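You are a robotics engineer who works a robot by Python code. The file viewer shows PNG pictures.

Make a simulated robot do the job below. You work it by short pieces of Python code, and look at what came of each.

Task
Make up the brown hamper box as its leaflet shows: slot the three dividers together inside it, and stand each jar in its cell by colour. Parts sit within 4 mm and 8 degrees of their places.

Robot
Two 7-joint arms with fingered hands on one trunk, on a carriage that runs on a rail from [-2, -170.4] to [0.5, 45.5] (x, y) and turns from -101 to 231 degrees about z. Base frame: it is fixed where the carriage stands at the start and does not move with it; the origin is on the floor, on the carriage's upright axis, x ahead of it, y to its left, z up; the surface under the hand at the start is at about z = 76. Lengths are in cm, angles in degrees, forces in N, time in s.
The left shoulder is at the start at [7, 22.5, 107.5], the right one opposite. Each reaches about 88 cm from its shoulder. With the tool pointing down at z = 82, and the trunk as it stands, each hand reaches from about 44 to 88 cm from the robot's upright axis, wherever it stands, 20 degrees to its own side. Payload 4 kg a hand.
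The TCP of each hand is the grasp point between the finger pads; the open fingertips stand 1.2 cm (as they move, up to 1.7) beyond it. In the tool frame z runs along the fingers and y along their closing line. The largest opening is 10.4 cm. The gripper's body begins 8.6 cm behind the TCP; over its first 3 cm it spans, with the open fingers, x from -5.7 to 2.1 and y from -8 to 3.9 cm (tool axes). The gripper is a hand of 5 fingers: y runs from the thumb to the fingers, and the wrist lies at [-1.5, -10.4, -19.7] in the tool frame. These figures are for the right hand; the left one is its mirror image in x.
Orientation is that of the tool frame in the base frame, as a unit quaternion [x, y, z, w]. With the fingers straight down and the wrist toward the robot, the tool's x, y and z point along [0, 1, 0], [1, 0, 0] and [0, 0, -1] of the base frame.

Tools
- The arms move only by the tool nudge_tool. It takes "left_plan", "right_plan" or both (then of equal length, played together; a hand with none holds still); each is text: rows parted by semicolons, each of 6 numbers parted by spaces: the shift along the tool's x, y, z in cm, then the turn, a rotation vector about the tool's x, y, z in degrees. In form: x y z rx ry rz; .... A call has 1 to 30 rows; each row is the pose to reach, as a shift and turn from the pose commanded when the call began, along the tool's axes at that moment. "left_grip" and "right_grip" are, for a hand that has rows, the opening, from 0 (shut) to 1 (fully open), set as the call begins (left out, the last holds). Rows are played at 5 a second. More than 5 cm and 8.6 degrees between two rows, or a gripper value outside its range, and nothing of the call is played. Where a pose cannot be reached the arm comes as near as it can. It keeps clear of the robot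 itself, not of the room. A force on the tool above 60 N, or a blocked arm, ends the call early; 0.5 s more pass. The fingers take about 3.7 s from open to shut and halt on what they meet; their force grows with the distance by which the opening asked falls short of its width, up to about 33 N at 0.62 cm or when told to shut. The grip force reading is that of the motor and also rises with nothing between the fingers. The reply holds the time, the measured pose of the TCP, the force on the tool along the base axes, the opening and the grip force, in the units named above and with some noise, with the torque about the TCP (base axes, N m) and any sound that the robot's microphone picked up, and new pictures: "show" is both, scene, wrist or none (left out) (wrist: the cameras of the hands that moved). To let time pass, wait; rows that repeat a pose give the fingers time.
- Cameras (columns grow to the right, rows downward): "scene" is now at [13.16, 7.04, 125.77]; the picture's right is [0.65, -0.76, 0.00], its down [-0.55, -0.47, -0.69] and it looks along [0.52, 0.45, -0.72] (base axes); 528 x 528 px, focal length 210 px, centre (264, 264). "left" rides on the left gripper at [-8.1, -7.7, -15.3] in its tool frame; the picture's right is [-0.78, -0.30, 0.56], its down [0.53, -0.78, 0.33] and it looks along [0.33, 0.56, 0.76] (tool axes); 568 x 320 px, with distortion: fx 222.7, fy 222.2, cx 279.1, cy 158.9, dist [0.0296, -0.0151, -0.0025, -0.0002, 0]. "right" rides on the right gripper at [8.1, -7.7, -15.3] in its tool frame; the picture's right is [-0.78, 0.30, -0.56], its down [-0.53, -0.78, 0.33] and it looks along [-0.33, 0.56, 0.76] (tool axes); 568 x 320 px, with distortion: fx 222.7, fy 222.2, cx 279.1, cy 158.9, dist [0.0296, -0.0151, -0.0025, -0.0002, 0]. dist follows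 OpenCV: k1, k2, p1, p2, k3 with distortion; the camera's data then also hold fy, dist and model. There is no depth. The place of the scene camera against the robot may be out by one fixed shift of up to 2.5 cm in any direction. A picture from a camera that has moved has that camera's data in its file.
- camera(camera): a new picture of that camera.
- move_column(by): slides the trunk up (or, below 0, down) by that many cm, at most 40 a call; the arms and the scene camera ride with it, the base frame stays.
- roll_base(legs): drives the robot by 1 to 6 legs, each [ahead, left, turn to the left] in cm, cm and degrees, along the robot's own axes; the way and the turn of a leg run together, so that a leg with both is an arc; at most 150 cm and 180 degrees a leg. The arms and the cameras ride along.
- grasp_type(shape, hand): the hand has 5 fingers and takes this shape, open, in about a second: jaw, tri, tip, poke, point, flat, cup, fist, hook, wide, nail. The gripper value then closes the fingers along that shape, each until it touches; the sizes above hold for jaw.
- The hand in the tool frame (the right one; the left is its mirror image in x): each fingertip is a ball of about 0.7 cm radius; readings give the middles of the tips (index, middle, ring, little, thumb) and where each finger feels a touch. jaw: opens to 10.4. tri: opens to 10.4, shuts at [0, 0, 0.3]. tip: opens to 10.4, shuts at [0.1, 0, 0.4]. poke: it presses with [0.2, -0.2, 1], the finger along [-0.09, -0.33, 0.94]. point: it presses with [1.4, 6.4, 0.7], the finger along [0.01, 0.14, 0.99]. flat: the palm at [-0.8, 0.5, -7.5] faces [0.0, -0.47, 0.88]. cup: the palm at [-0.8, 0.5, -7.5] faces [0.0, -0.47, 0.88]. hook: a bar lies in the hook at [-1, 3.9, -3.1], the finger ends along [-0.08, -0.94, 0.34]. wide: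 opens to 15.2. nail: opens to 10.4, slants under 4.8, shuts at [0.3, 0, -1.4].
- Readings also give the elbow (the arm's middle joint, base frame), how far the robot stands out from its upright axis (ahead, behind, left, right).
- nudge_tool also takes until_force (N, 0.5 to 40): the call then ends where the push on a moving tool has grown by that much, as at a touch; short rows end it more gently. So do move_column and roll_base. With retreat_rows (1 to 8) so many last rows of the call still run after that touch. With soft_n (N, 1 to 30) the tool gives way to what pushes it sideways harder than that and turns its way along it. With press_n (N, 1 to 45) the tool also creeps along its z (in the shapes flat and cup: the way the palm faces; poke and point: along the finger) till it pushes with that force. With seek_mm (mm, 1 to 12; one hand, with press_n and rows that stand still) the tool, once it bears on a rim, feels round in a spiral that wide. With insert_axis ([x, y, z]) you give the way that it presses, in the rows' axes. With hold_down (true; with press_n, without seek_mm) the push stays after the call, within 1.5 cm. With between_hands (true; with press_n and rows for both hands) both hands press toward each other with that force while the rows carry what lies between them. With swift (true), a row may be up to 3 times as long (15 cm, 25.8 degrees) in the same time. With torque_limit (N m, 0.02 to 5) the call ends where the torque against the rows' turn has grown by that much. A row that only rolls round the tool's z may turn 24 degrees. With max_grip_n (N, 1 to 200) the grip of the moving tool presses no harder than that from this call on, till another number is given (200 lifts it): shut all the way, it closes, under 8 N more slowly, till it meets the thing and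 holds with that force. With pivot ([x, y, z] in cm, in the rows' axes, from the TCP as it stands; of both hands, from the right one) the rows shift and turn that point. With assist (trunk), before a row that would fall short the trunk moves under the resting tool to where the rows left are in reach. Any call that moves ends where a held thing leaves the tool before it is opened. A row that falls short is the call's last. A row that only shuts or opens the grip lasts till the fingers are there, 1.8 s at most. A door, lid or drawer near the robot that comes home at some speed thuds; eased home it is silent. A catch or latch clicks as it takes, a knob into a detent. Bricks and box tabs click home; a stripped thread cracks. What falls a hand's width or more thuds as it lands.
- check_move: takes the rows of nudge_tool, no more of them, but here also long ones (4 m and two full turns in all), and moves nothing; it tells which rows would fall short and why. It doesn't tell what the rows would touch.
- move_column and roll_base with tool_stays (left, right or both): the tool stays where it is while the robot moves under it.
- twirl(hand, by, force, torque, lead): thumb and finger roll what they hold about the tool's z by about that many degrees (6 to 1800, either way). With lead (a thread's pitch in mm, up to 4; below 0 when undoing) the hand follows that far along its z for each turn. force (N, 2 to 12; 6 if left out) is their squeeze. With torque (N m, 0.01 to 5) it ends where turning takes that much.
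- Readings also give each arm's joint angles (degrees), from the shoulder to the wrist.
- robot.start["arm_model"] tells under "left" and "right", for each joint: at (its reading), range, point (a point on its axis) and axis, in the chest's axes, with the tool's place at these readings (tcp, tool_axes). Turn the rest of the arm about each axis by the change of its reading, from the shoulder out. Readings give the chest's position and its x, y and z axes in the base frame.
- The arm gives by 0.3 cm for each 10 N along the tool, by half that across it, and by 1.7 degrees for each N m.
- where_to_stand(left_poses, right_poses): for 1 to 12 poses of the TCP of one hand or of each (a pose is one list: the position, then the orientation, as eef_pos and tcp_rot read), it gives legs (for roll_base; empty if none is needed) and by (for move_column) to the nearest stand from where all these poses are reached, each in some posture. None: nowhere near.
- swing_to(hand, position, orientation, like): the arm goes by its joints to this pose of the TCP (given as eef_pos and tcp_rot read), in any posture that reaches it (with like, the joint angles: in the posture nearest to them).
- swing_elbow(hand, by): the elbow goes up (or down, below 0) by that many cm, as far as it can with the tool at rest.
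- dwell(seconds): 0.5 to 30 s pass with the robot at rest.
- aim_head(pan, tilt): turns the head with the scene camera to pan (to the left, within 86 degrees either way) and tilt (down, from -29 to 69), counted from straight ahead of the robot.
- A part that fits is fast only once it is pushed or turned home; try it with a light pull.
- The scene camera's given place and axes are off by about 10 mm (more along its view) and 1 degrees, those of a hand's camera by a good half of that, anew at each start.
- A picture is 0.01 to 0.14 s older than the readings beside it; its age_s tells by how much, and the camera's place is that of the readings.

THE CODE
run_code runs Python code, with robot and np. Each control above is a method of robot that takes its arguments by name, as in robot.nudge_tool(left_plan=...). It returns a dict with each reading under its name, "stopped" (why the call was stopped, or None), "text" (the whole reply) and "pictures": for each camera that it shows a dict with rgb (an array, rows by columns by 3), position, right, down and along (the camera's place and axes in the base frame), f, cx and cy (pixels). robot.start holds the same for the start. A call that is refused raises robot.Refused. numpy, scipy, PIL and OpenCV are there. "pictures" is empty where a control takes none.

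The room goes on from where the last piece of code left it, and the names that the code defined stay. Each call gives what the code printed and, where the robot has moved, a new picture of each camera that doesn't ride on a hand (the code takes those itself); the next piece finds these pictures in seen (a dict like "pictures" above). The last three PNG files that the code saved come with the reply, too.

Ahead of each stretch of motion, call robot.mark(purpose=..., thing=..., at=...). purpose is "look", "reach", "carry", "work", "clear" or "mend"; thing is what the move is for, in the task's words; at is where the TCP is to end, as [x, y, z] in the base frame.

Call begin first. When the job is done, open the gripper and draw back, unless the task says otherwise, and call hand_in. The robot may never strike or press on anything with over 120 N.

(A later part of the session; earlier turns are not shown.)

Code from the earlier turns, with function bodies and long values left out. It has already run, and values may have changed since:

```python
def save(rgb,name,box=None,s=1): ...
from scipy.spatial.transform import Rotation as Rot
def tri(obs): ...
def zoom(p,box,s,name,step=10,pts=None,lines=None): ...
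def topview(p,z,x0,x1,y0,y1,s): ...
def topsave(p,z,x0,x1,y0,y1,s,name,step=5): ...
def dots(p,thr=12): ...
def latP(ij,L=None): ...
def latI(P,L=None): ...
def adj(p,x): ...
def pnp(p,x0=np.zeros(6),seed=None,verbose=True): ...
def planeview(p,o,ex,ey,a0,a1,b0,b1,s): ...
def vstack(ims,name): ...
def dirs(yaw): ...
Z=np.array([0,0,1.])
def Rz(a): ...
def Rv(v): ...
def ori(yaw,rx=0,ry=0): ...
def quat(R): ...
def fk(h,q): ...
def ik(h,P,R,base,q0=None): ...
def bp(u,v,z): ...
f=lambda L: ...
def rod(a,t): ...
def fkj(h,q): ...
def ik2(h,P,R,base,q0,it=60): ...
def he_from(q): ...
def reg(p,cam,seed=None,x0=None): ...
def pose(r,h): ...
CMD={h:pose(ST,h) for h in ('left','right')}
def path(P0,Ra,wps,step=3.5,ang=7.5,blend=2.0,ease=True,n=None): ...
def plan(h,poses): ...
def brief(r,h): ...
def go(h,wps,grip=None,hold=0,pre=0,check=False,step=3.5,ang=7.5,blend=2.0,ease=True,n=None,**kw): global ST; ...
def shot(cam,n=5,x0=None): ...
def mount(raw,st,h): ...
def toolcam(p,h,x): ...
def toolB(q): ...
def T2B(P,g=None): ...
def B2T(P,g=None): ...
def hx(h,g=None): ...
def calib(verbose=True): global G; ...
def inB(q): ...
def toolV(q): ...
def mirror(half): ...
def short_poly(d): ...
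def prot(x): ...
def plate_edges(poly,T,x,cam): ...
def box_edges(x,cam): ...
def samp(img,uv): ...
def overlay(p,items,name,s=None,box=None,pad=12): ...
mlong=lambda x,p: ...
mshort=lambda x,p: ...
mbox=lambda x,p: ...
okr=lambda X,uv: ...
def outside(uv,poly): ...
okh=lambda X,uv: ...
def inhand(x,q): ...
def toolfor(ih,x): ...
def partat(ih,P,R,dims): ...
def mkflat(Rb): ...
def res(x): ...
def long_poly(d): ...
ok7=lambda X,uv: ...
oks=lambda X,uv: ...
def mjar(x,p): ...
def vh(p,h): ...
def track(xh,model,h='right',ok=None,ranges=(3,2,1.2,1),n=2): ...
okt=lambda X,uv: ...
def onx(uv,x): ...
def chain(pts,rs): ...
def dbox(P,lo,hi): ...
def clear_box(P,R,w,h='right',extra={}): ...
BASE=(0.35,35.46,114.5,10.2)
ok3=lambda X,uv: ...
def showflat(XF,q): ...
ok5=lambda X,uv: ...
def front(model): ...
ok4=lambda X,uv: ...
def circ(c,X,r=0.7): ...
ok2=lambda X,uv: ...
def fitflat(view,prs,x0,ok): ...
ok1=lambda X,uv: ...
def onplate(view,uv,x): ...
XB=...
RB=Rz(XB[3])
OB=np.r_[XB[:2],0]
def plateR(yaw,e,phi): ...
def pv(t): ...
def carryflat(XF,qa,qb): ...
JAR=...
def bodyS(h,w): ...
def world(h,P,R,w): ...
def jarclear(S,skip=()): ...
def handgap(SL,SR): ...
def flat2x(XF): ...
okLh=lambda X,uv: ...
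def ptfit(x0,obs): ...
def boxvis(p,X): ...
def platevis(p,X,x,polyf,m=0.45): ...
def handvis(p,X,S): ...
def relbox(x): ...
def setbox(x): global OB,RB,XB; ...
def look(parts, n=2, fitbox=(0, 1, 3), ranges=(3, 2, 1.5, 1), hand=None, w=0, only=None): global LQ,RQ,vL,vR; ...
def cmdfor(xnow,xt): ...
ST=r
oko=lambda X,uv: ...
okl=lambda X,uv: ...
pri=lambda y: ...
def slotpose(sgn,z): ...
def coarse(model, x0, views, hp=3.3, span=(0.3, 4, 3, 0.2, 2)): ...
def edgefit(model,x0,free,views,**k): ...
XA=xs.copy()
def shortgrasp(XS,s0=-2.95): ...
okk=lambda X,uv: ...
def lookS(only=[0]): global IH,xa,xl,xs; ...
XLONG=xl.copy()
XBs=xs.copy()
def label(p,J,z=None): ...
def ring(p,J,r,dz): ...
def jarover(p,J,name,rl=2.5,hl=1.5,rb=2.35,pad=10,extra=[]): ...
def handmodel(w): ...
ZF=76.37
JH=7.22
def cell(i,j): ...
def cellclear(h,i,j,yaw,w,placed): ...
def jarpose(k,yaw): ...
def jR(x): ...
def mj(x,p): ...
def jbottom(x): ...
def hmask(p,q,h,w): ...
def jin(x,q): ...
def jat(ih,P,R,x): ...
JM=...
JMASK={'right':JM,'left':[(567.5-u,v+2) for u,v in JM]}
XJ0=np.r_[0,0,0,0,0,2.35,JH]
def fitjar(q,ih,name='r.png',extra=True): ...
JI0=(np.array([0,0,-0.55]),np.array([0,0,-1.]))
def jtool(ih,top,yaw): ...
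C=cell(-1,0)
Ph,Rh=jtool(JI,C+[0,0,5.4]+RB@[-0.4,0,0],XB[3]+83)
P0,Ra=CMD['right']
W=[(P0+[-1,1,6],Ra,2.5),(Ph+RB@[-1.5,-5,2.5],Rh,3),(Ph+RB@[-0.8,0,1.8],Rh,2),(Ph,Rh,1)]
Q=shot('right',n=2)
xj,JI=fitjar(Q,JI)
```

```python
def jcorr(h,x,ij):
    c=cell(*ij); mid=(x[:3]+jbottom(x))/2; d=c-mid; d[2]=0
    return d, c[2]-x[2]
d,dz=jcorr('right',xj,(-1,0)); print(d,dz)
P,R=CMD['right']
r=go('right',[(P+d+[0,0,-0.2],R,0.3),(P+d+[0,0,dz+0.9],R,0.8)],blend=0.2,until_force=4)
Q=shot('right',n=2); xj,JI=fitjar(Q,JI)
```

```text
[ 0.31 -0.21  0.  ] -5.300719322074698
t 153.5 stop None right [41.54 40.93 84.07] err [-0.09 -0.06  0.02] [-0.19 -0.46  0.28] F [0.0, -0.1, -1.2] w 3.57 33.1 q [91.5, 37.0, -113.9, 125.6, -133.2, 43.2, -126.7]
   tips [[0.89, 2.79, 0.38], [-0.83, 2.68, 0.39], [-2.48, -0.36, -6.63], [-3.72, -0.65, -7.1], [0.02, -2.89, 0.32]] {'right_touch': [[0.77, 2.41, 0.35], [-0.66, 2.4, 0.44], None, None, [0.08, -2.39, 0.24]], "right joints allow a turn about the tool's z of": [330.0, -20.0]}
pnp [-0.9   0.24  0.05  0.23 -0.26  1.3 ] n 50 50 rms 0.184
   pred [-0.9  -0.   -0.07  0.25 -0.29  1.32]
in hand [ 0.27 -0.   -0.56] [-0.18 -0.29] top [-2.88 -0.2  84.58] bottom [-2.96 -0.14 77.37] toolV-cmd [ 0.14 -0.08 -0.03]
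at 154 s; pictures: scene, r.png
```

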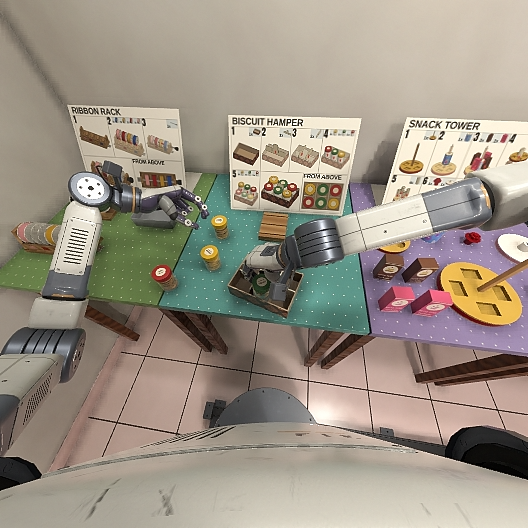

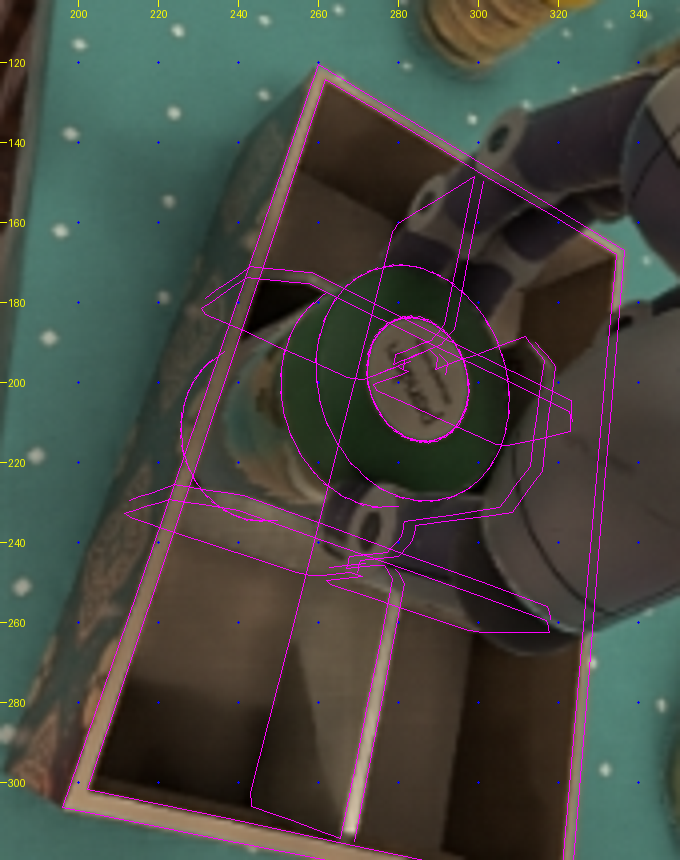

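```python
d,dz=jcorr('right',xj,(-1,0)); print(d,dz)
P,R=CMD['right']
r=go('right',[(P+d*0.8+[0,0,dz+0.4],R,0.3),(P+d*0.8+[0,0,dz-0.25],R,0.15)],blend=0.1,until_force=3)
Q=shot('right',n=2); xj,JI=fitjar(Q,JI)
```

```text
[0.06 0.12 0.  ] -0.9944478023075192
t 155.5 stop stopped in row 7 (right hand): the force on the tool changed by as much as was asked; the commanded pose now lies on the row's line, as far along as the tool got right [41.76 41.04 83.1 ] err [ 0.08 -0.05  0.29] [-0.31 -0.43  0.17] F [0.6, 0.2, -0.1] w 3.57 33.4 q [90.1, 36.6, -114.0, 124.8, -134.7, 43.0, -126.3]
   tips [[0.89, 2.79, 0.38], [-0.83, 2.68, 0.39], [-2.48, -0.36, -6.63], [-3.72, -0.65, -7.1], [0.02, -2.89, 0.32]] {'right_touch': [[0.77, 2.39, 0.29], [-0.59, 2.39, 0.41], None, None, [0.07, -2.37, 0.24]], "right joints allow a turn about the tool's z of": [330.0, -20.0], 'stopped in row 7 (right hand)': "the force on the tool changed by as much as was asked; the commanded pose now lies on the row's line, as far along as the tool got"}
pnp [-0.94  0.07  0.09  0.21 -0.36  1.37] n 48 48 rms 0.19
   pred [-0.89  0.24  0.05  0.23 -0.26  1.3 ]
in hand [ 0.27  0.   -0.56] [ 0.15 -0.67] top [-2.89 -0.06 83.71] bottom [-2.92  0.04 76.49] toolV-cmd [0.05 0.   0.05]
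at 155 s; pictures: scene, r.png
```

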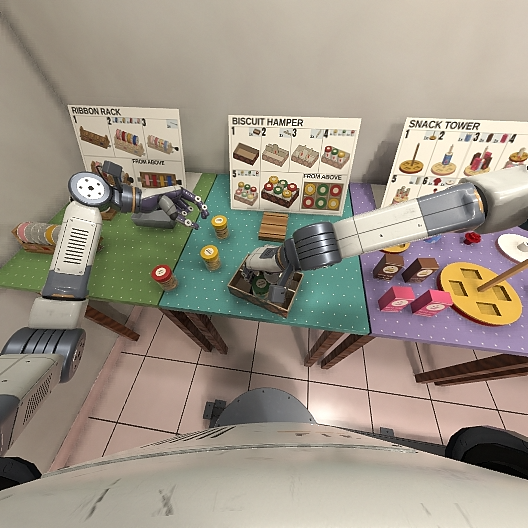

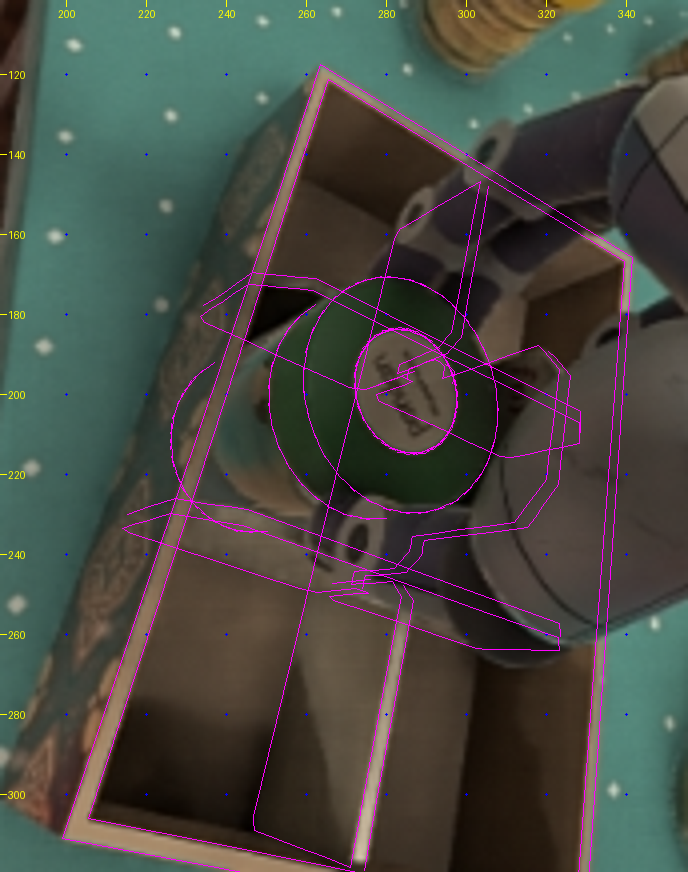

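```python
JAR['grnN']=cell(-1,0)
by=XB[3]
for yw in (-45,-40,-30,-20,-10,0):
    print('yel',yw,cellclear('left',-1,-1,yw,5.8,[(-1,0)]), ik2('left',cell(-1,-1)-[0,0,.5],ori(by+yw),BASE,ST['left_joint angles'])[:3])
for yw in (25,35,45):
  Pg,Rg=jarpose('grnF',yw)
  SR=world('right',Pg+[0,0,3.5],Rg,6.8)
  print(yw,[handgap(world('left',cell(-1,-1)+[0,0,dz],ori(by-30),5.8),SR) for dz in (-0.5,3,7.5)], handgap(world('left',cell(-1,0)+[-3,0,8],ori(by-30),5.8),SR), jarclear(world('right',Pg,Rg,6.8),['grnF']))
print(ST['left_joint angles'],ST['left_elbow'],ST['right_elbow'])
```

```text
yel -45 0.82 (array([ 62.48,  25.96, -83.31, 117.9 ,  54.71, -60.69,  17.96]), np.float64(2.4887003342322746e-12), np.float64(26.097323532668653))
yel -40 1.16 (array([ 62.31,  25.72, -83.85, 119.24,  50.26, -62.39,  25.18]), np.float64(2.6424082265839867e-12), np.float64(24.75955456628708))
yel -30 1.83 (array([ 62.53,  24.72, -85.49, 121.45,  42.37, -66.82,  39.25]), np.float64(2.3766320383217948e-12), np.float64(22.551406052435894))
yel -20 1.72 (array([ 63.64,  23.  , -87.92, 122.96,  36.24, -72.33,  52.81]), np.float64(1.8618908044451365e-12), np.float64(21.044439458708624))
yel -10 1.58 (array([ 65.82,  20.56, -91.13, 123.69,  32.29, -78.4 ,  66.12]), np.float64(1.4324078481495133e-12), np.float64(20.30999882509427))
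yel 0 1.33 (array([ 69.27,  17.38, -95.13, 123.62,  30.98, -84.39,  79.63]), np.float64(1.0723387627540098e-12), np.float64(20.384834123710192))
25 [(6.46, 6.46, 6.46), (4.05, 4.05, 4.05), (1.15, 1.51, 1.15)] (5.13, 5.99, 5.13) {'redL': 33.64, 'yelN': 23.73, 'yelF': 21.56, 'redR': 6.23, 'grnN': 14.12}
35 [(7.08, 7.08, 7.08), (4.68, 4.68, 4.68), (1.96, 2.36, 1.96)] (6.12, 7.04, 6.12) {'redL': 35.32, 'yelN': 23.2, 'yelF': 20.97, 'redR': 6.76, 'grnN': 14.68}
45 [(8.15, 8.15, 8.15), (5.84, 5.84, 5.84), (3.16, 3.83, 3.16)] (7.53, 8.44, 7.53) {'redL': 36.13, 'yelN': 22.45, 'yelF': 20.5, 'redR': 7.17, 'grnN': 15.53}
[32.9, 28.1, -12.4, 90.7, 81.7, -79.3, 14.0] [18.46, 77.55, 90.64] [42.74, 0.85, 113.78]
at 155 s; pictures: none, as the robot has not moved
```

```python
P,R=CMD['right']
Pg,Rg=jarpose('grnF',45); Pw=Pg+[1.5,-4,6]
SR=world('right',Pw,Rg,5.9)
print([handgap(world('left',cell(-1,-1)+[0,0,dz],ori(by-30),5.8),SR) for dz in (-0.5,3,7.5)], jarclear(SR))
robot.mark(purpose='clear',thing='green jar',at=[float(a) for a in Pw])
r=go('right',[(P,R)],grip=0.57,hold=1)
Wr=[(P+[0,0,2.5],R,1.2),(P+[0,0,6.0],R,2.5),(Pw,Rg)]
go('right',Wr,blend=1.2,check=True)
```

```text
[(12.72, 12.72, 12.72), (10.42, 10.42, 10.42), (7.81, 8.25, 7.81)] {'redL': 40.97, 'yelN': 27.53, 'yelF': 25.36, 'grnF': 4.52, 'redR': 6.01, 'grnN': 20.97}
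t 157.0 stop None right [41.77 41.04 83.08] err [ 0.01  0.   -0.02] [ 0.11 -0.02 -0.  ] F [-0.2, -0.1, 0.2] w 5.99 0.0 q [90.0, 36.6, -114.0, 124.8, -134.8, 43.0, -126.3]
   tips [[0.91, 3.64, 0.43], [-0.8, 3.69, 0.4], [-2.37, -0.83, -5.54], [-3.69, -0.83, -6.3], [-0.05, -3.81, 0.29]] {'left_mean force': [-0.08, -0.14, -0.08], 'right_mean force': [-0.1, 0.01, -0.01], "right joints allow a turn about the tool's z of": [330.0, -20.0]}
12 every row is in reach
right fingertips at the last pose, as now bent (base frame): [[61.9, 29.6, 88.2], [63.1, 28.4, 88.2], [61.1, 24.1, 94.2], [62.0, 23.2, 94.9], [57.3, 23.7, 88.3]]
at 157 s; pictures: scene
```

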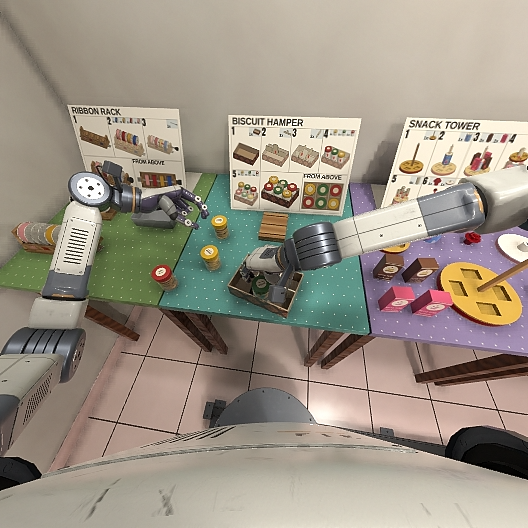

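```python
r=go('right',Wr,blend=1.2)
QL=shot('left',n=3); vL=inB(QL); QR=shot('right',n=3); vR=inB(QR)
for k in JAR:
    for nm,v in (('L',vL),('R',vR)):
        try: l=label(v,JAR[k])
        except Exception as e: l=None
        if l is not None: print(k,nm,l[0]-JAR[k],round(l[1],2))
save(QL['rgb'],'l.png'); save(QR['rgb'],'r.png')
Pg,Rg=jarpose('yelN',-48)
Wl=[(Pg+[0,0,3.2],Rg)]
ps=path(*CMD['left'],Wl)
for p in ps: print(p[0], min(jarclear(world('left',*p,6.8)).values()), handgap(world('left',*p,6.8),SR)[0])
go('left',Wl,check=True)
print(jarclear(world('left',Pg,Rg,6.8)))
```

```text
t 160.0 stop None right [59.83 26.35 88.69] err [-0.23  0.04 -0.04] [ 0.18  0.42 -0.03] F [-0.8, -0.2, -0.2] w 5.98 0.0 q [101.8, 53.7, -116.5, 105.8, -102.4, 36.9, -155.6]
   tips [[0.91, 3.64, 0.43], [-0.8, 3.69, 0.4], [-2.47, -0.76, -5.63], [-3.71, -0.89, -6.16], [-0.05, -3.81, 0.29]] {"right joints allow a turn about the tool's z of": [340.0, 0.0]}
pnp [-0.43  0.59 -0.01 -0.28 -0.35  0.17] n 108 109 rms 0.155
   pred [-0.43  0.61 -0.01 -0.28 -0.35  0.17]
pnp [-1.1   0.76  0.07  0.02 -0.25  1.44] n 104 104 rms 0.189
   pred [-0.87  0.38  0.09  0.07 -0.4   1.37]
yelN L [-0.01 -0.01  0.  ] 1.28
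grnF L [-0.02  0.01  0.  ] 1.34
grnF R [-0.01  0.02  0.  ] 1.29
redR L [0.03 0.02 0.  ] 1.36
grnN L [ 0.02 -0.03  0.  ] 1.31
[53.8  58.92 91.66] 7.45 25.55
[53.41 58.77 90.99] 6.69 25.26
[53.02 58.62 90.31] 5.93 25.01
[52.62 58.47 89.64] 5.22 24.77
[52.23 58.32 88.97] 4.55 24.46
[51.84 58.17 88.29] 3.93 24.22
[51.44 58.01 87.62] 3.37 24.05
[51.05 57.86 86.94] 2.86 23.86
[50.66 57.71 86.27] 2.43 23.64
[50.46 57.63 85.93] 2.21 23.49
10 every row is in reach
left fingertips at the last pose, as now bent (base frame): [[51.1, 55.5, 85.7], [52.5, 56.7, 85.7], [51.7, 59.9, 91.7], [52.5, 60.7, 92.3], [48.8, 59.4, 85.8]]
{'redL': 6.33, 'yelN': 1.0, 'yelF': 6.33, 'grnF': 20.64, 'redR': 32.3, 'grnN': 13.51}
at 160 s; pictures: scene, l.png, r.png
```

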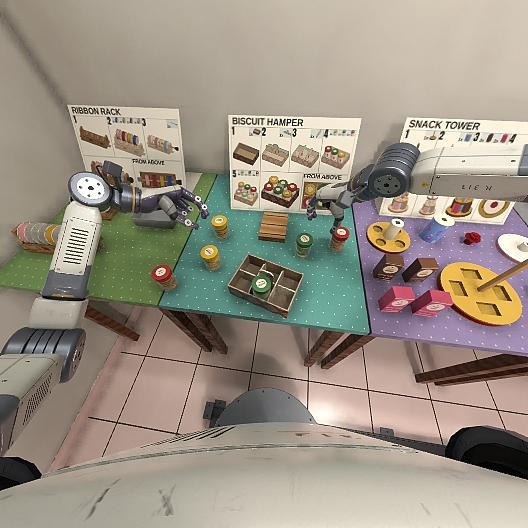

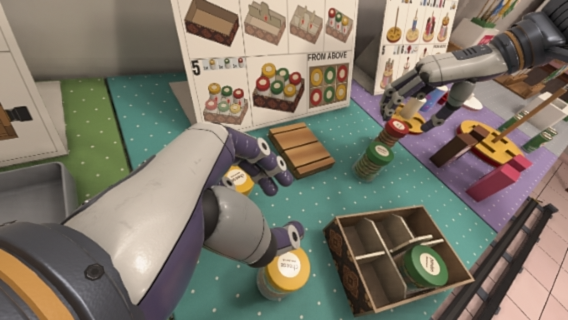

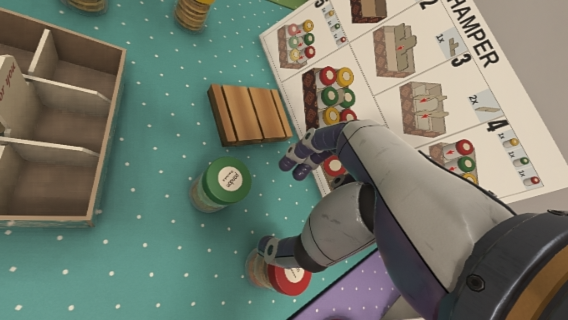

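```python
robot.mark(purpose='reach',thing='yellow jar',at=[float(a) for a in Pg])
r=go('left',Wl,grip=0.65)
Q=shot('left',n=2); v=inB(Q); print(label(v,JAR['yelN']), toolV(Q)[0]-CMD['left'][0], np.degrees(Rot.from_matrix(toolV(Q)[1]@CMD['left'][1].T).as_rotvec()))
save(Q['rgb'],'l.png')
```

```text
t 162.4 stop None left [50.21 57.64 86.07] err [-0.25  0.01  0.14] [-0.02 -0.25 -0.06] F [0.0, 0.3, -0.1] w 6.68 0.1 q [36.2, 33.4, -31.4, 106.7, 61.3, -81.3, -16.3]
   tips [[-0.94, 4.06, 0.34], [0.87, 4.11, 0.39], [2.53, -0.71, -5.63], [3.63, -0.78, -6.25], [0.05, -4.16, 0.34]] {"left joints allow a turn about the tool's z of": [170.0, -80.0]}
pnp [-0.16 -0.02  0.35  0.05  0.46  0.25] n 82 82 rms 0.174
   pred [-0.14  0.63  0.36 -0.41 -0.13 -0.21]
(array([50.47, 57.63, 83.24]), np.float64(1.2984753473498092)) [-0.21  0.1   0.25] [ 0.02 -0.25 -0.06]
at 162 s; pictures: scene, l.png
```

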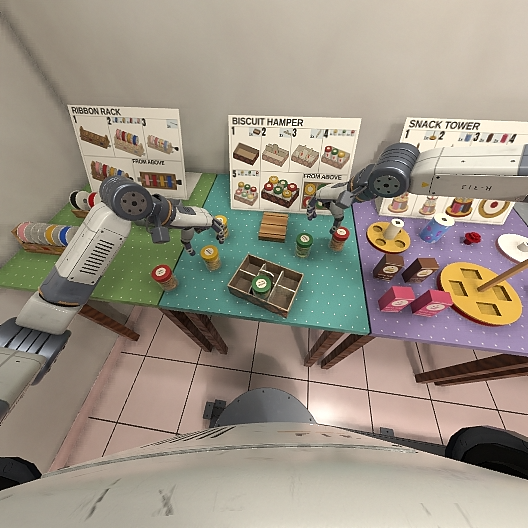

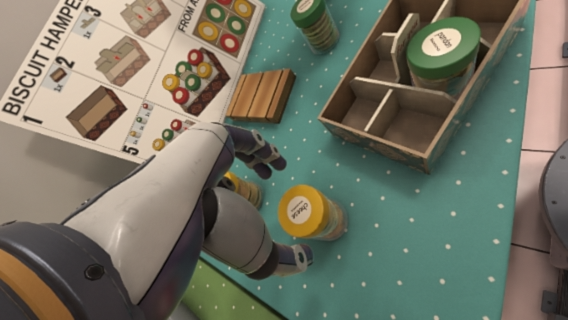

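```python
def pickjar(h,Pg,Rg,Q,k=0.7):
    e=toolV(Q)[0]-CMD[h][0]
    Pc=Pg-e*[k,k,1]
    r=go(h,[(Pc,Rg,1.2)],until_force=6)
    if r['stopped']: return None
    r=go(h,[(Pc,Rg)],grip=0,hold=3)
    return r
r=pickjar('left',Pg,Rg,Q)
Q=shot('left',n=2); xj,JIL=fitjar(Q,JI0,name='l.png',extra=False)
```

```text
t 164.1 stop None left [50.43 57.75 82.67] err [-0.18  0.19  0.19] [-0.17 -0.19 -0.06] F [-0.2, -0.4, 0.7] w 6.68 0.0 q [33.2, 33.2, -32.4, 104.4, 59.6, -77.2, -19.0]
   tips [[-0.94, 4.06, 0.34], [0.87, 4.11, 0.39], [2.53, -0.71, -5.63], [3.63, -0.78, -6.25], [0.05, -4.16, 0.34]] {"left joints allow a turn about the tool's z of": [170.0, -110.0]}
t 166.2 stop None left [50.42 57.74 82.67] err [-0.19  0.18  0.19] [-0.17 -0.19 -0.06] F [1.2, 0.0, 0.0] w 3.52 33.2 q [33.2, 33.2, -32.4, 104.4, 59.7, -77.3, -19.0]
   tips [[-0.76, 2.78, 0.34], [1.02, 2.7, 0.39], [2.45, -0.72, -6.39], [3.58, -0.73, -6.87], [0.03, -2.98, 0.24]] {'left_mean force': [-0.03, -0.18, 0.16], 'left_touch': [[-0.7, 2.37, 0.32], [0.77, 2.31, 0.46], None, None, [0.01, -2.47, 0.31]], 'right_mean force': [-0.04, -0.09, 0.17], "left joints allow a turn about the tool's z of": [170.0, -110.0]}
pnp [-0.45  0.03  0.47 -0.04  0.39  0.18] n 68 68 rms 0.18
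   pred [-0.15 -0.02  0.35  0.05  0.46  0.25]
in hand [-0.02  0.12 -0.58] [-0.65 -0.04] top [ 0.41 18.4  83.35] bottom [ 0.49 18.47 76.13] toolV-cmd [-0.2   0.19  0.29]
at 166 s; pictures: scene, l.png
```

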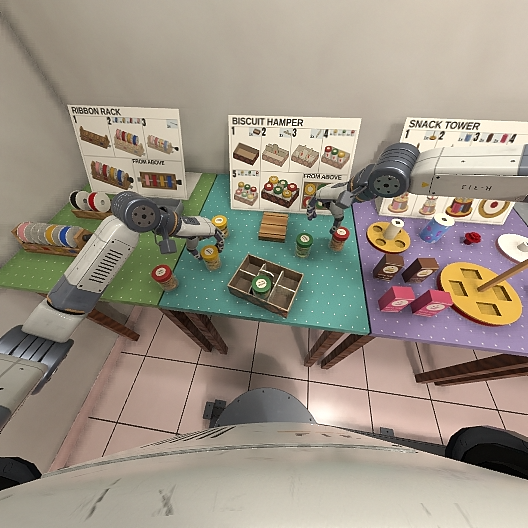

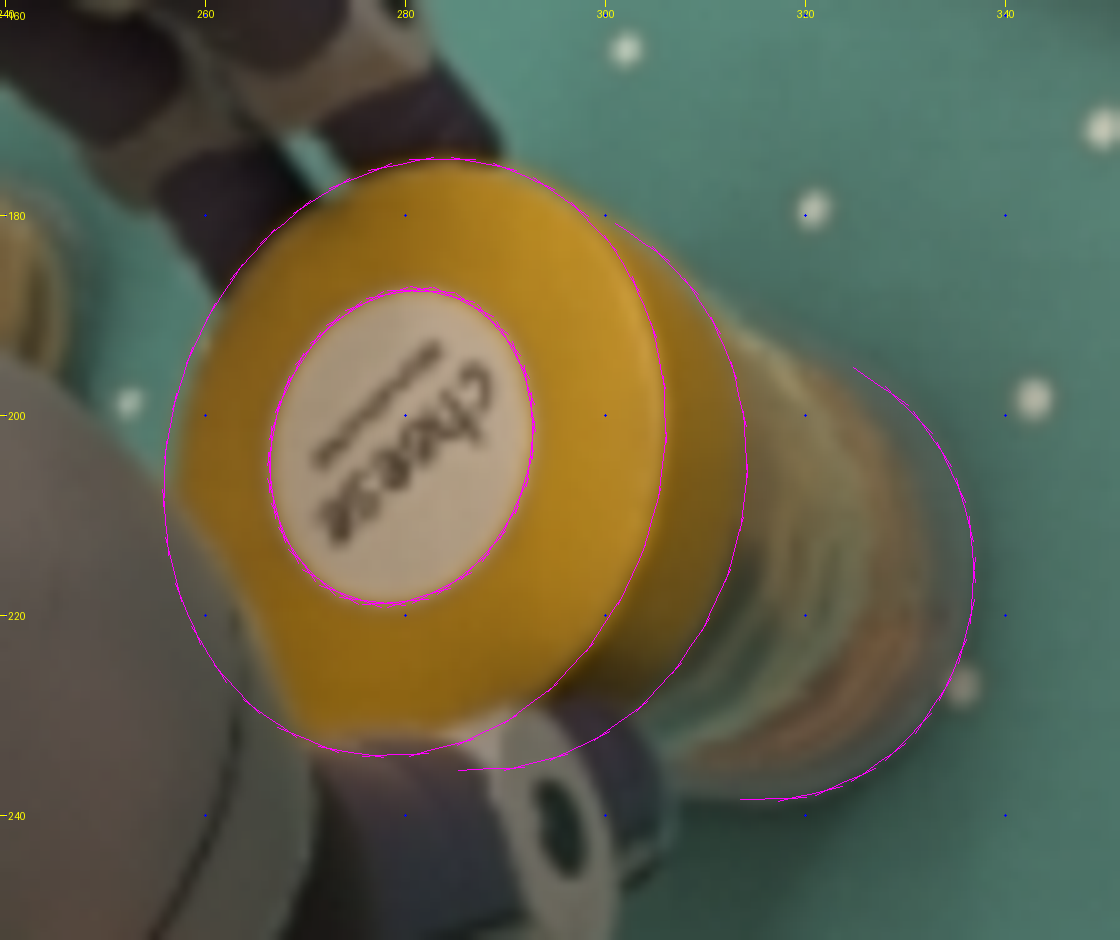

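```python
def carryclear(h,ih,ps,skip,other=None):
    th=np.linspace(0,2*np.pi,36,endpoint=False)
    for P,R in ps:
        top=P+R@ih[0]; a=R@ih[1]
        pts=np.array([top-a*d+rr*np.array([np.cos(t),np.sin(t),0]) for d in np.linspace(0,JH,8) for t in th for rr in (2.48,1.2)])
        Qb=(pts-OB)@RB
        tab=dbox(Qb,(-0.17,-2.02,70),(0.17,2.02,85.25)).min(); box=dbox(Qb,(-6.1,-8.9,70),(6.1,8.9,81.0)).min()
        jc=jarclear(np.c_[pts,np.zeros(len(pts))],skip); k=min(jc,key=jc.get)
        S=world(h,P,R,4.8); Sb=(S[:,:3]-OB)@RB
        ht=(dbox(Sb,(-0.17,-2.02,70),(0.17,2.02,85.25))-S[:,3]).min()
        o='right' if h=='left' else 'left'; So=world(o,*CMD[o],6.5)
        print(np.round(RB.T@(top-a*JH-OB),2),'tab %.2f box %.2f'%(tab,box),k,jc[k],'hand-tab %.2f hand-jar %.2f'%(ht,min(jarclear(S,skip).values())),'gap',handgap(S,So)[0])
def bp(u,v,zb): return OB+RB@[u,v,zb+JH]
yw=by-30
P,R=CMD['left']
Ph,Rh=jtool(JIL,cell(-1,-1)+[0,0,81.7-ZF],yw)
Wl=[(P+[0,0,1.5],R,1.0),(jtool(JIL,bp(0,16,83.5),yw)[0],Rh),(jtool(JIL,bp(-2.5,7,86.6),yw)[0],Rh),(jtool(JIL,bp(-3.1,-6.1,86.3),yw)[0],Rh),(jtool(JIL,bp(-2.95,-5.95,84),yw)[0],Rh,1.5),(Ph,Rh,1.2)]
carryclear('left',JIL,path(P,R,Wl,blend=1.5),['yelN'])
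go('left',Wl,blend=1.5,check=True)
```

```text
[ 0.7  18.35 76.32] tab 13.79 box 6.93 yelF 7.67 hand-tab 12.92 hand-jar 6.53 gap 23.79
[ 0.63 18.13 77.69] tab 13.57 box 6.72 yelF 7.81 hand-tab 12.83 hand-jar 6.92 gap 23.53
[ 0.37 17.24 80.26] tab 12.71 box 5.86 yelF 8.4 hand-tab 12.26 hand-jar 8.49 gap 22.87
[-0.09 15.66 82.97] tab 11.16 box 4.72 yelF 9.51 hand-tab 11.51 hand-jar 10.78 gap 22.04
[-0.82 13.04 84.52] tab 8.57 box 3.89 grnN 8.36 hand-tab 9.74 hand-jar 10.96 gap 20.77
[-1.67  9.98 85.57] tab 5.63 box 4.57 grnN 5.53 hand-tab 8.01 hand-jar 9.51 gap 18.22
[-2.36  6.85 86.37] tab 3.04 box 5.37 grnN 3.41 hand-tab 7.10 hand-jar 8.79 gap 15.57
[-2.66  3.56 86.52] tab 1.35 box 5.52 grnN 2.93 hand-tab 6.82 hand-jar 8.48 gap 12.94
[-2.81  0.21 86.44] tab 1.21 box 5.44 grnN 2.85 hand-tab 6.72 hand-jar 8.41 gap 10.54
[-2.96 -3.14 86.37] tab 1.25 box 5.37 grnN 2.78 hand-tab 6.88 hand-jar 8.45 gap 8.6
[-3.05 -5.52 85.91] tab 2.16 box 4.91 grnN 2.39 hand-tab 7.40 hand-jar 8.29 gap 7.53
[-3.   -6.   84.72] tab 2.41 box 3.72 grnN 1.53 hand-tab 6.72 hand-jar 7.27 gap 7.77
[-2.94 -5.91 83.43] tab 2.31 box 2.43 grnN 0.95 hand-tab 5.72 hand-jar 6.03 gap 8.43
[-2.91 -5.83 82.27] tab 2.23 box 1.27 grnN 0.87 hand-tab 4.92 hand-jar 4.95 gap 9.12
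[-2.9  -5.79 81.7 ] tab 2.19 box 0.70 grnN 0.83 hand-tab 4.57 hand-jar 4.43 gap 9.49
15 every row is in reach
left fingertips at the last pose, as now bent (base frame): [[40.8, 33.3, 88.1], [42.1, 34.5, 88.1], [41.0, 38.0, 94.8], [41.8, 38.8, 95.3], [37.6, 38.0, 88.2]]
at 166 s; pictures: scene
```

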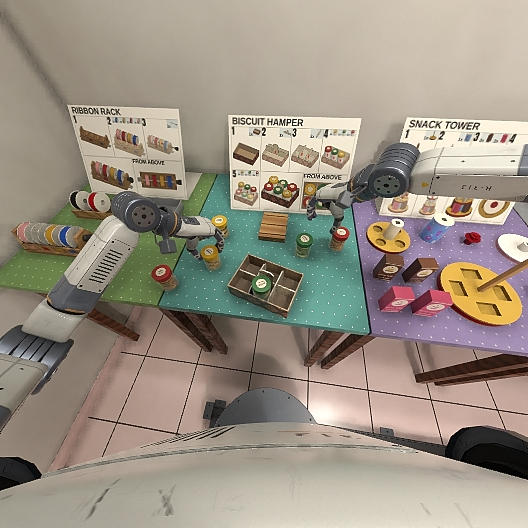

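```python
Wl=[(P+[0,0,1.5],R,0.8),(jtool(JIL,bp(0,16,83.5),yw)[0],Rh,3),(jtool(JIL,bp(-2.5,7,87),yw)[0],Rh,3),(jtool(JIL,bp(-3.1,-6.1,86.6),yw)[0],Rh,3),(jtool(JIL,bp(-2.95,-5.95,84),yw)[0],Rh,1.5),(Ph+[0.1,-0.1,-0.15],Rh,1.2)]
robot.mark(purpose='carry',thing='yellow jar',at=[float(a) for a in cell(-1,-1)-[0,0,0.55]])
r=go('left',Wl,blend=1.5)
Q=shot('left',n=2); xj,JIL=fitjar(Q,JIL,name='l.png')
```

```text
t 170.1 stop None left [39.63 35.89 88.32] err [-0.16  0.18  0.13] [-0.23 -0.14 -0.03] F [-0.3, -0.5, -1.2] w 3.5 32.9 q [41.6, 15.5, -56.7, 124.6, 40.0, -90.2, 20.4]
   tips [[-0.76, 2.78, 0.34], [1.02, 2.7, 0.39], [2.55, -0.49, -6.55], [3.74, -0.56, -7.03], [0.1, -2.95, 0.33]] {'left_touch': [[-0.69, 2.4, 0.43], [0.86, 2.25, 0.42], None, None, [0.08, -2.47, 0.36]], "left joints allow a turn about the tool's z of": [210.0, -50.0]}
pnp [ 0.08  0.18  0.42 -0.    0.31  0.08] n 64 64 rms 0.145
   pred [-0.45  0.03  0.47 -0.03  0.39  0.18]
in hand [ 0.01  0.12 -0.59] [-0.56 -0.21] top [-3.12 -5.63 89.02] bottom [-3.09 -5.66 81.8 ] toolV-cmd [-0.28  0.31  0.24]
at 170 s; pictures: scene, l.png
```

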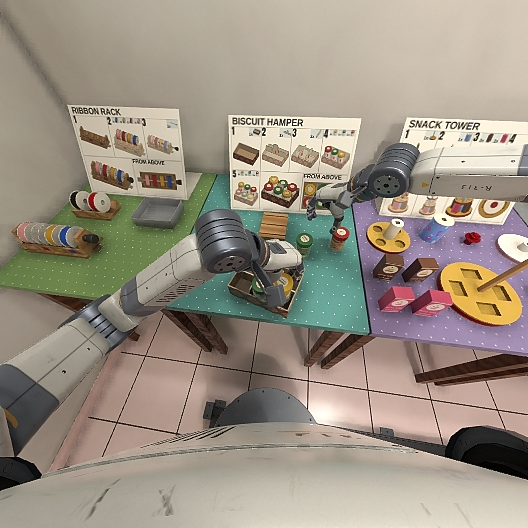

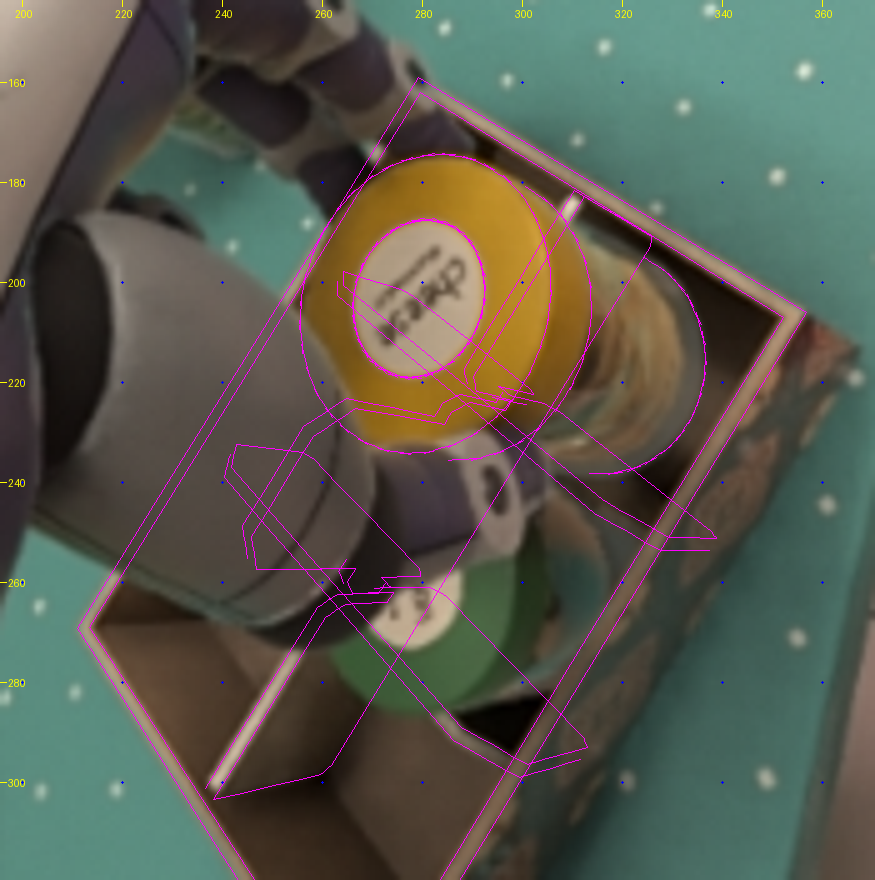

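```python
def lowerjar(h,x,ij):
    d,dz=jcorr(h,x,ij); print('corr',d,dz)
    P,R=CMD[h]
    return go(h,[(P+d+[0,0,-0.2],R,0.3),(P+d+[0,0,-1.2],R,0.5),(P+d+[0,0,dz+0.5],R,0.5),(P+d+[0,0,dz-0.25],R,0.2)],blend=0.2,until_force=3)
r=lowerjar('left',xj,(-1,-1))
Q=shot('left',n=2); xj,JIL=fitjar(Q,JIL,name='l.png')
```

```text
corr [ 0.15 -0.2   0.  ] -5.431725205109615
t 173.7 stop stopped in row 15 (left hand): the force on the tool changed by as much as was asked; the commanded pose now lies on the row's line, as far along as the tool got left [39.83 35.48 83.05] err [-0.11 -0.03  0.54] [-0.13 -0.1  -0.07] F [-0.3, -0.5, 0.6] w 3.44 33.2 q [36.7, 17.4, -60.2, 121.0, 35.0, -82.6, 17.7]
   tips [[-0.9, 2.7, 0.43], [0.81, 2.75, 0.39], [2.47, -0.44, -6.49], [3.74, -0.56, -7.03], [0.11, -2.92, 0.39]] {'left_touch': [[-0.81, 2.45, 0.42], [0.65, 2.41, 0.44], None, None, [0.22, -2.54, 0.35]], "left joints allow a turn about the tool's z of": [210.0, -60.0], 'stopped in row 15 (left hand)': "the force on the tool changed by as much as was asked; the commanded pose now lies on the row's line, as far along as the tool got"}
pnp [ 0.07  0.23  0.32 -0.06  0.3   0.15] n 60 60 rms 0.135
   pred [ 0.08  0.18  0.42 -0.    0.31  0.08]
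in hand [ 0.02  0.11 -0.6 ] [-0.98 -0.55] top [-2.77 -5.9  83.76] bottom [-2.67 -5.91 76.54] toolV-cmd [-0.07  0.16  0.12]
at 174 s; pictures: scene, l.png
```

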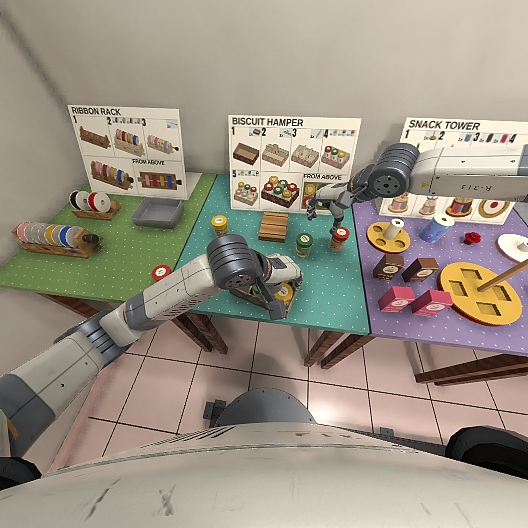

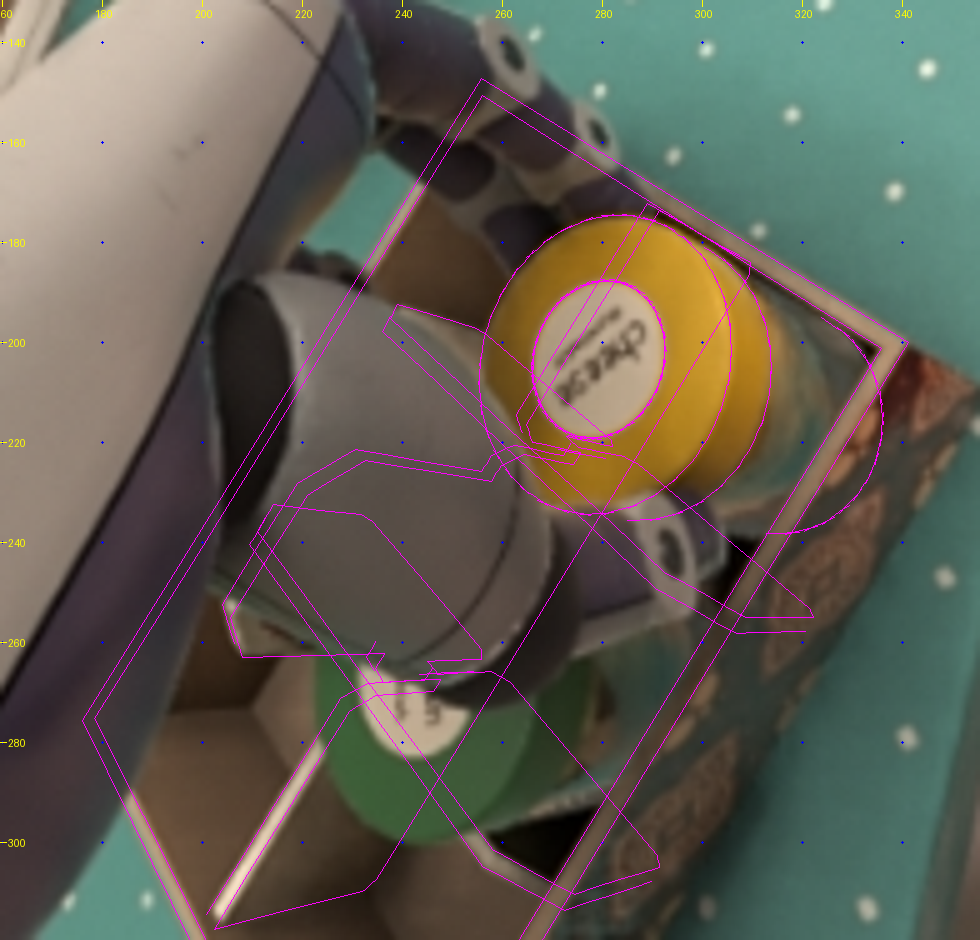

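```python
v=inB(Q)
l=label(v,cell(-1,-1)); print(RB.T@(l[0]-cell(-1,-1)),l[1])
QR=shot('right',n=3); vR=inB(QR); save(QR['rgb'],'r.png')
```

```text
[ 0.24 -0.09  0.  ] 1.2966437527830055
pnp [-1.1   0.76  0.07  0.01 -0.25  1.44] n 104 104 rms 0.191
   pred [-1.1   0.76  0.07  0.02 -0.25  1.44]
at 174 s; pictures: r.png
```

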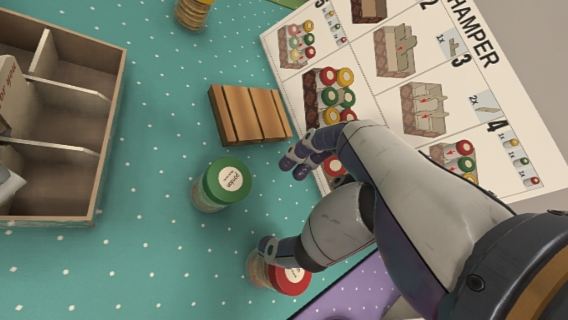

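```python
P,R=CMD['left']; d=RB@[-0.25,0.08,0]
r=go('left',[(P+d*0.6+[0,0,0.1],R,0.2),(P+d,R,0.2)],blend=0.01,n=2)
Q=shot('left',n=2); v=inB(Q)
l=label(v,cell(-1,-1)); print(RB.T@(l[0]-cell(-1,-1)),l[1], toolV(Q)[0])
```

```text
t 174.5 stop None left [39.55 35.81 83.14] err [-0.07  0.18  0.09] [0. 0. 0.] F [-0.1, -1.3, -0.5] w 3.43 33.2 q [36.5, 17.8, -60.1, 121.6, 35.0, -82.7, 17.8]
   tips [[-0.9, 2.7, 0.43], [0.81, 2.75, 0.39], [2.47, -0.44, -6.49], [3.74, -0.56, -7.03], [0.06, -2.89, 0.35]] {'left_touch': [[-0.81, 2.35, 0.31], [0.69, 2.35, 0.38], None, None, [0.18, -2.52, 0.3]], "left joints allow a turn about the tool's z of": [210.0, -60.0]}
pnp [ 0.18  0.2   0.35 -0.02  0.24  0.19] n 62 62 rms 0.158
   pred [ 0.07  0.23  0.32 -0.06  0.3   0.15]
[-0.04 -0.02  0.  ] 1.300066225962801 [39.54 35.83 83.19]
at 175 s; pictures: scene
```

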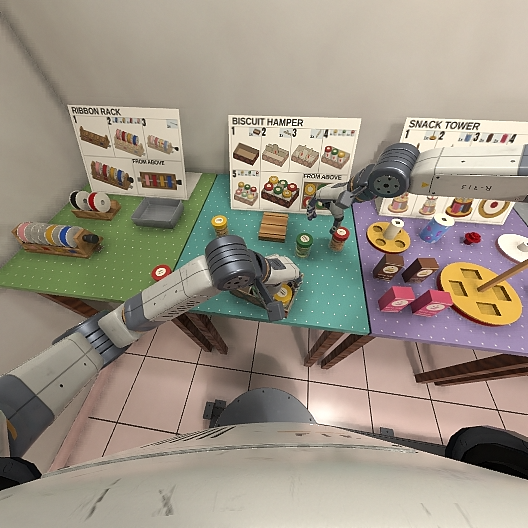

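```python
JAR['yelN']=cell(-1,-1)
P,R=CMD['left']
robot.mark(purpose='clear',thing='yellow jar',at=[float(a) for a in P+[0,0,5]])
r=go('left',[(P-[0,0,0.04],R)],grip=0.57,hold=1)
for y_ in (-20,-10,0,10,20,30): print(y_,cellclear('left',-1,1,y_,5.9,[(-1,0),(-1,-1)]), ik2('left',cell(-1,1)+[0,0,5],ori(by+y_),BASE,ST['left_joint angles'])[:3])
Pg,Rg=jarpose('redL',-22)
Wl=[(P+[0,0,2.5],R,1.2),(P+[0,0,5.5],R,2.5),(Pg+[0,-3,5.5],Rg),(Pg+[0,0,3.2],Rg,2)]
for p in path(P,R,Wl,blend=1.2):
    S=world('left',*p,6.8); Sb=(S[:,:3]-OB)@RB
    print(p[0], min(jarclear(S).values()), (dbox(Sb,(-0.17,-2.02,70),(0.17,2.02,85.25))-S[:,3]).min().round(2))
go('left',Wl+[(Pg,Rg)],blend=1.2,check=True)
```

```text
t 176.0 stop None left [39.64 35.77 82.99] err [ 0.02  0.14 -0.02] [ 0. -0. -0.] F [0.6, -0.3, 0.3] w 5.97 0.1 q [36.4, 17.8, -60.2, 121.5, 34.9, -82.5, 17.8]
   tips [[-0.85, 3.77, 0.39], [0.91, 3.66, 0.4], [2.49, -0.71, -5.56], [3.62, -0.84, -6.23], [-0.05, -3.75, 0.22]] {"left joints allow a turn about the tool's z of": [210.0, -60.0]}
-20 0.74 (array([ 69.54,  41.46, -79.68, 125.72,  54.07, -65.5 ,  37.3 ]), np.float64(2.1657692276923504e-12), np.float64(18.281883330505067))
-10 1.54 (array([ 72.07,  40.  , -83.21, 127.65,  47.85, -70.09,  51.84]), np.float64(1.9009550963838422e-12), np.float64(16.34700239130619))
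0 2.23 (array([ 75.88,  37.73, -87.88, 128.84,  43.8 , -75.29,  66.13]), np.float64(1.4283475014277723e-12), np.float64(15.158432201753584))
10 2.89 (array([ 80.87,  34.59, -93.44, 129.22,  42.31, -80.46,  80.36]), np.float64(8.721066850098939e-13), np.float64(14.780372768961541))
20 2.5 (array([ 86.56,  30.58, -99.26, 128.77,  43.59, -84.98,  94.46]), np.float64(3.9509585171635164e-13), np.float64(15.234226052246896))
30 1.84 (array([  92.01,   25.93, -104.41,  127.51,   47.31,  -88.58,  107.9 ]), np.float64(1.406533161899514e-13), np.float64(16.494532492649327))
[39.62 35.63 83.64] 1.02 2.48
[39.62 35.63 84.83] 1.22 3.41
[39.62 35.63 86.56] 2.39 4.68
[39.7  36.56 88.31] 3.76 4.38
[39.97 39.68 88.51] 3.83 2.34
[40.26 43.13 88.47] 3.78 2.15
[40.56 46.57 88.43] 3.76 2.65
[40.86 50.02 88.4 ] 5.03 4.79
[41.16 53.46 88.36] 7.75 7.97
[41.45 56.91 88.32] 8.95 11.35
[41.75 60.35 88.29] 6.52 14.84
[42.05 63.79 88.25] 4.83 18.41
[42.22 66.41 87.7 ] 3.81 21.02
[42.22 68.03 86.53] 2.71 22.49
[42.22 68.81 85.93] 2.27 23.22
16 every row is in reach
left fingertips at the last pose, as now bent (base frame): [[45.3, 66.7, 82.5], [45.9, 68.4, 82.5], [42.4, 71.5, 88.5], [42.8, 72.5, 89.1], [38.6, 70.3, 82.6]]
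at 176 s; pictures: scene
```

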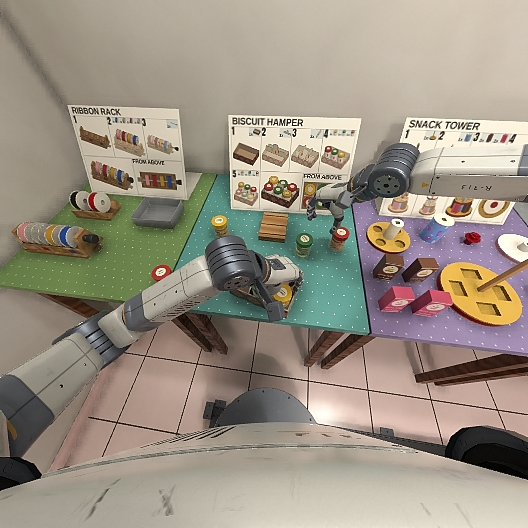

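```python
Pg,Rg=jarpose('redL',-25)
Wl=[(P+[0,0,2.5],R,1.2),(P+[0,0,5.8],R,2.5),(Pg+[0,-3,5.5],Rg),(Pg+[0,0,3.2],Rg,2)]
robot.mark(purpose='reach',thing='red jar',at=[float(a) for a in Pg])
r=go('left',Wl,blend=1.2,grip=0.64)
Q=shot('left',n=2); v=inB(Q); print(label(v,JAR['redL'],83.23), toolV(Q)[0]-CMD['left'][0], np.degrees(Rot.from_matrix(toolV(Q)[1]@CMD['left'][1].T).as_rotvec()))
save(Q['rgb'],'l.png')
```

```text
t 179.4 stop None left [42.13 68.92 86.07] err [-0.09  0.11  0.14] [0.29 0.18 0.25] F [-0.6, -0.1, 0.5] w 6.47 0.0 q [19.7, 61.3, -23.7, 123.0, 62.1, -66.6, 6.4]
   tips [[-0.75, 4.02, 0.4], [0.88, 3.98, 0.4], [2.49, -0.66, -5.47], [3.62, -0.84, -6.23], [0.0, -4.15, 0.31]] {"left joints allow a turn about the tool's z of": [190.0, -70.0]}
pnp [-0.34 -0.12  0.32 -0.13  0.21  0.15] n 100 100 rms 0.142
   pred [ 0.08  0.25  0.35 -0.11  0.21  0.19]
(array([42.2 , 68.82, 83.23]), np.float64(1.29916012823976)) [-0.14  0.1   0.18] [0.37 0.15 0.09]
at 179 s; pictures: scene, l.png
```

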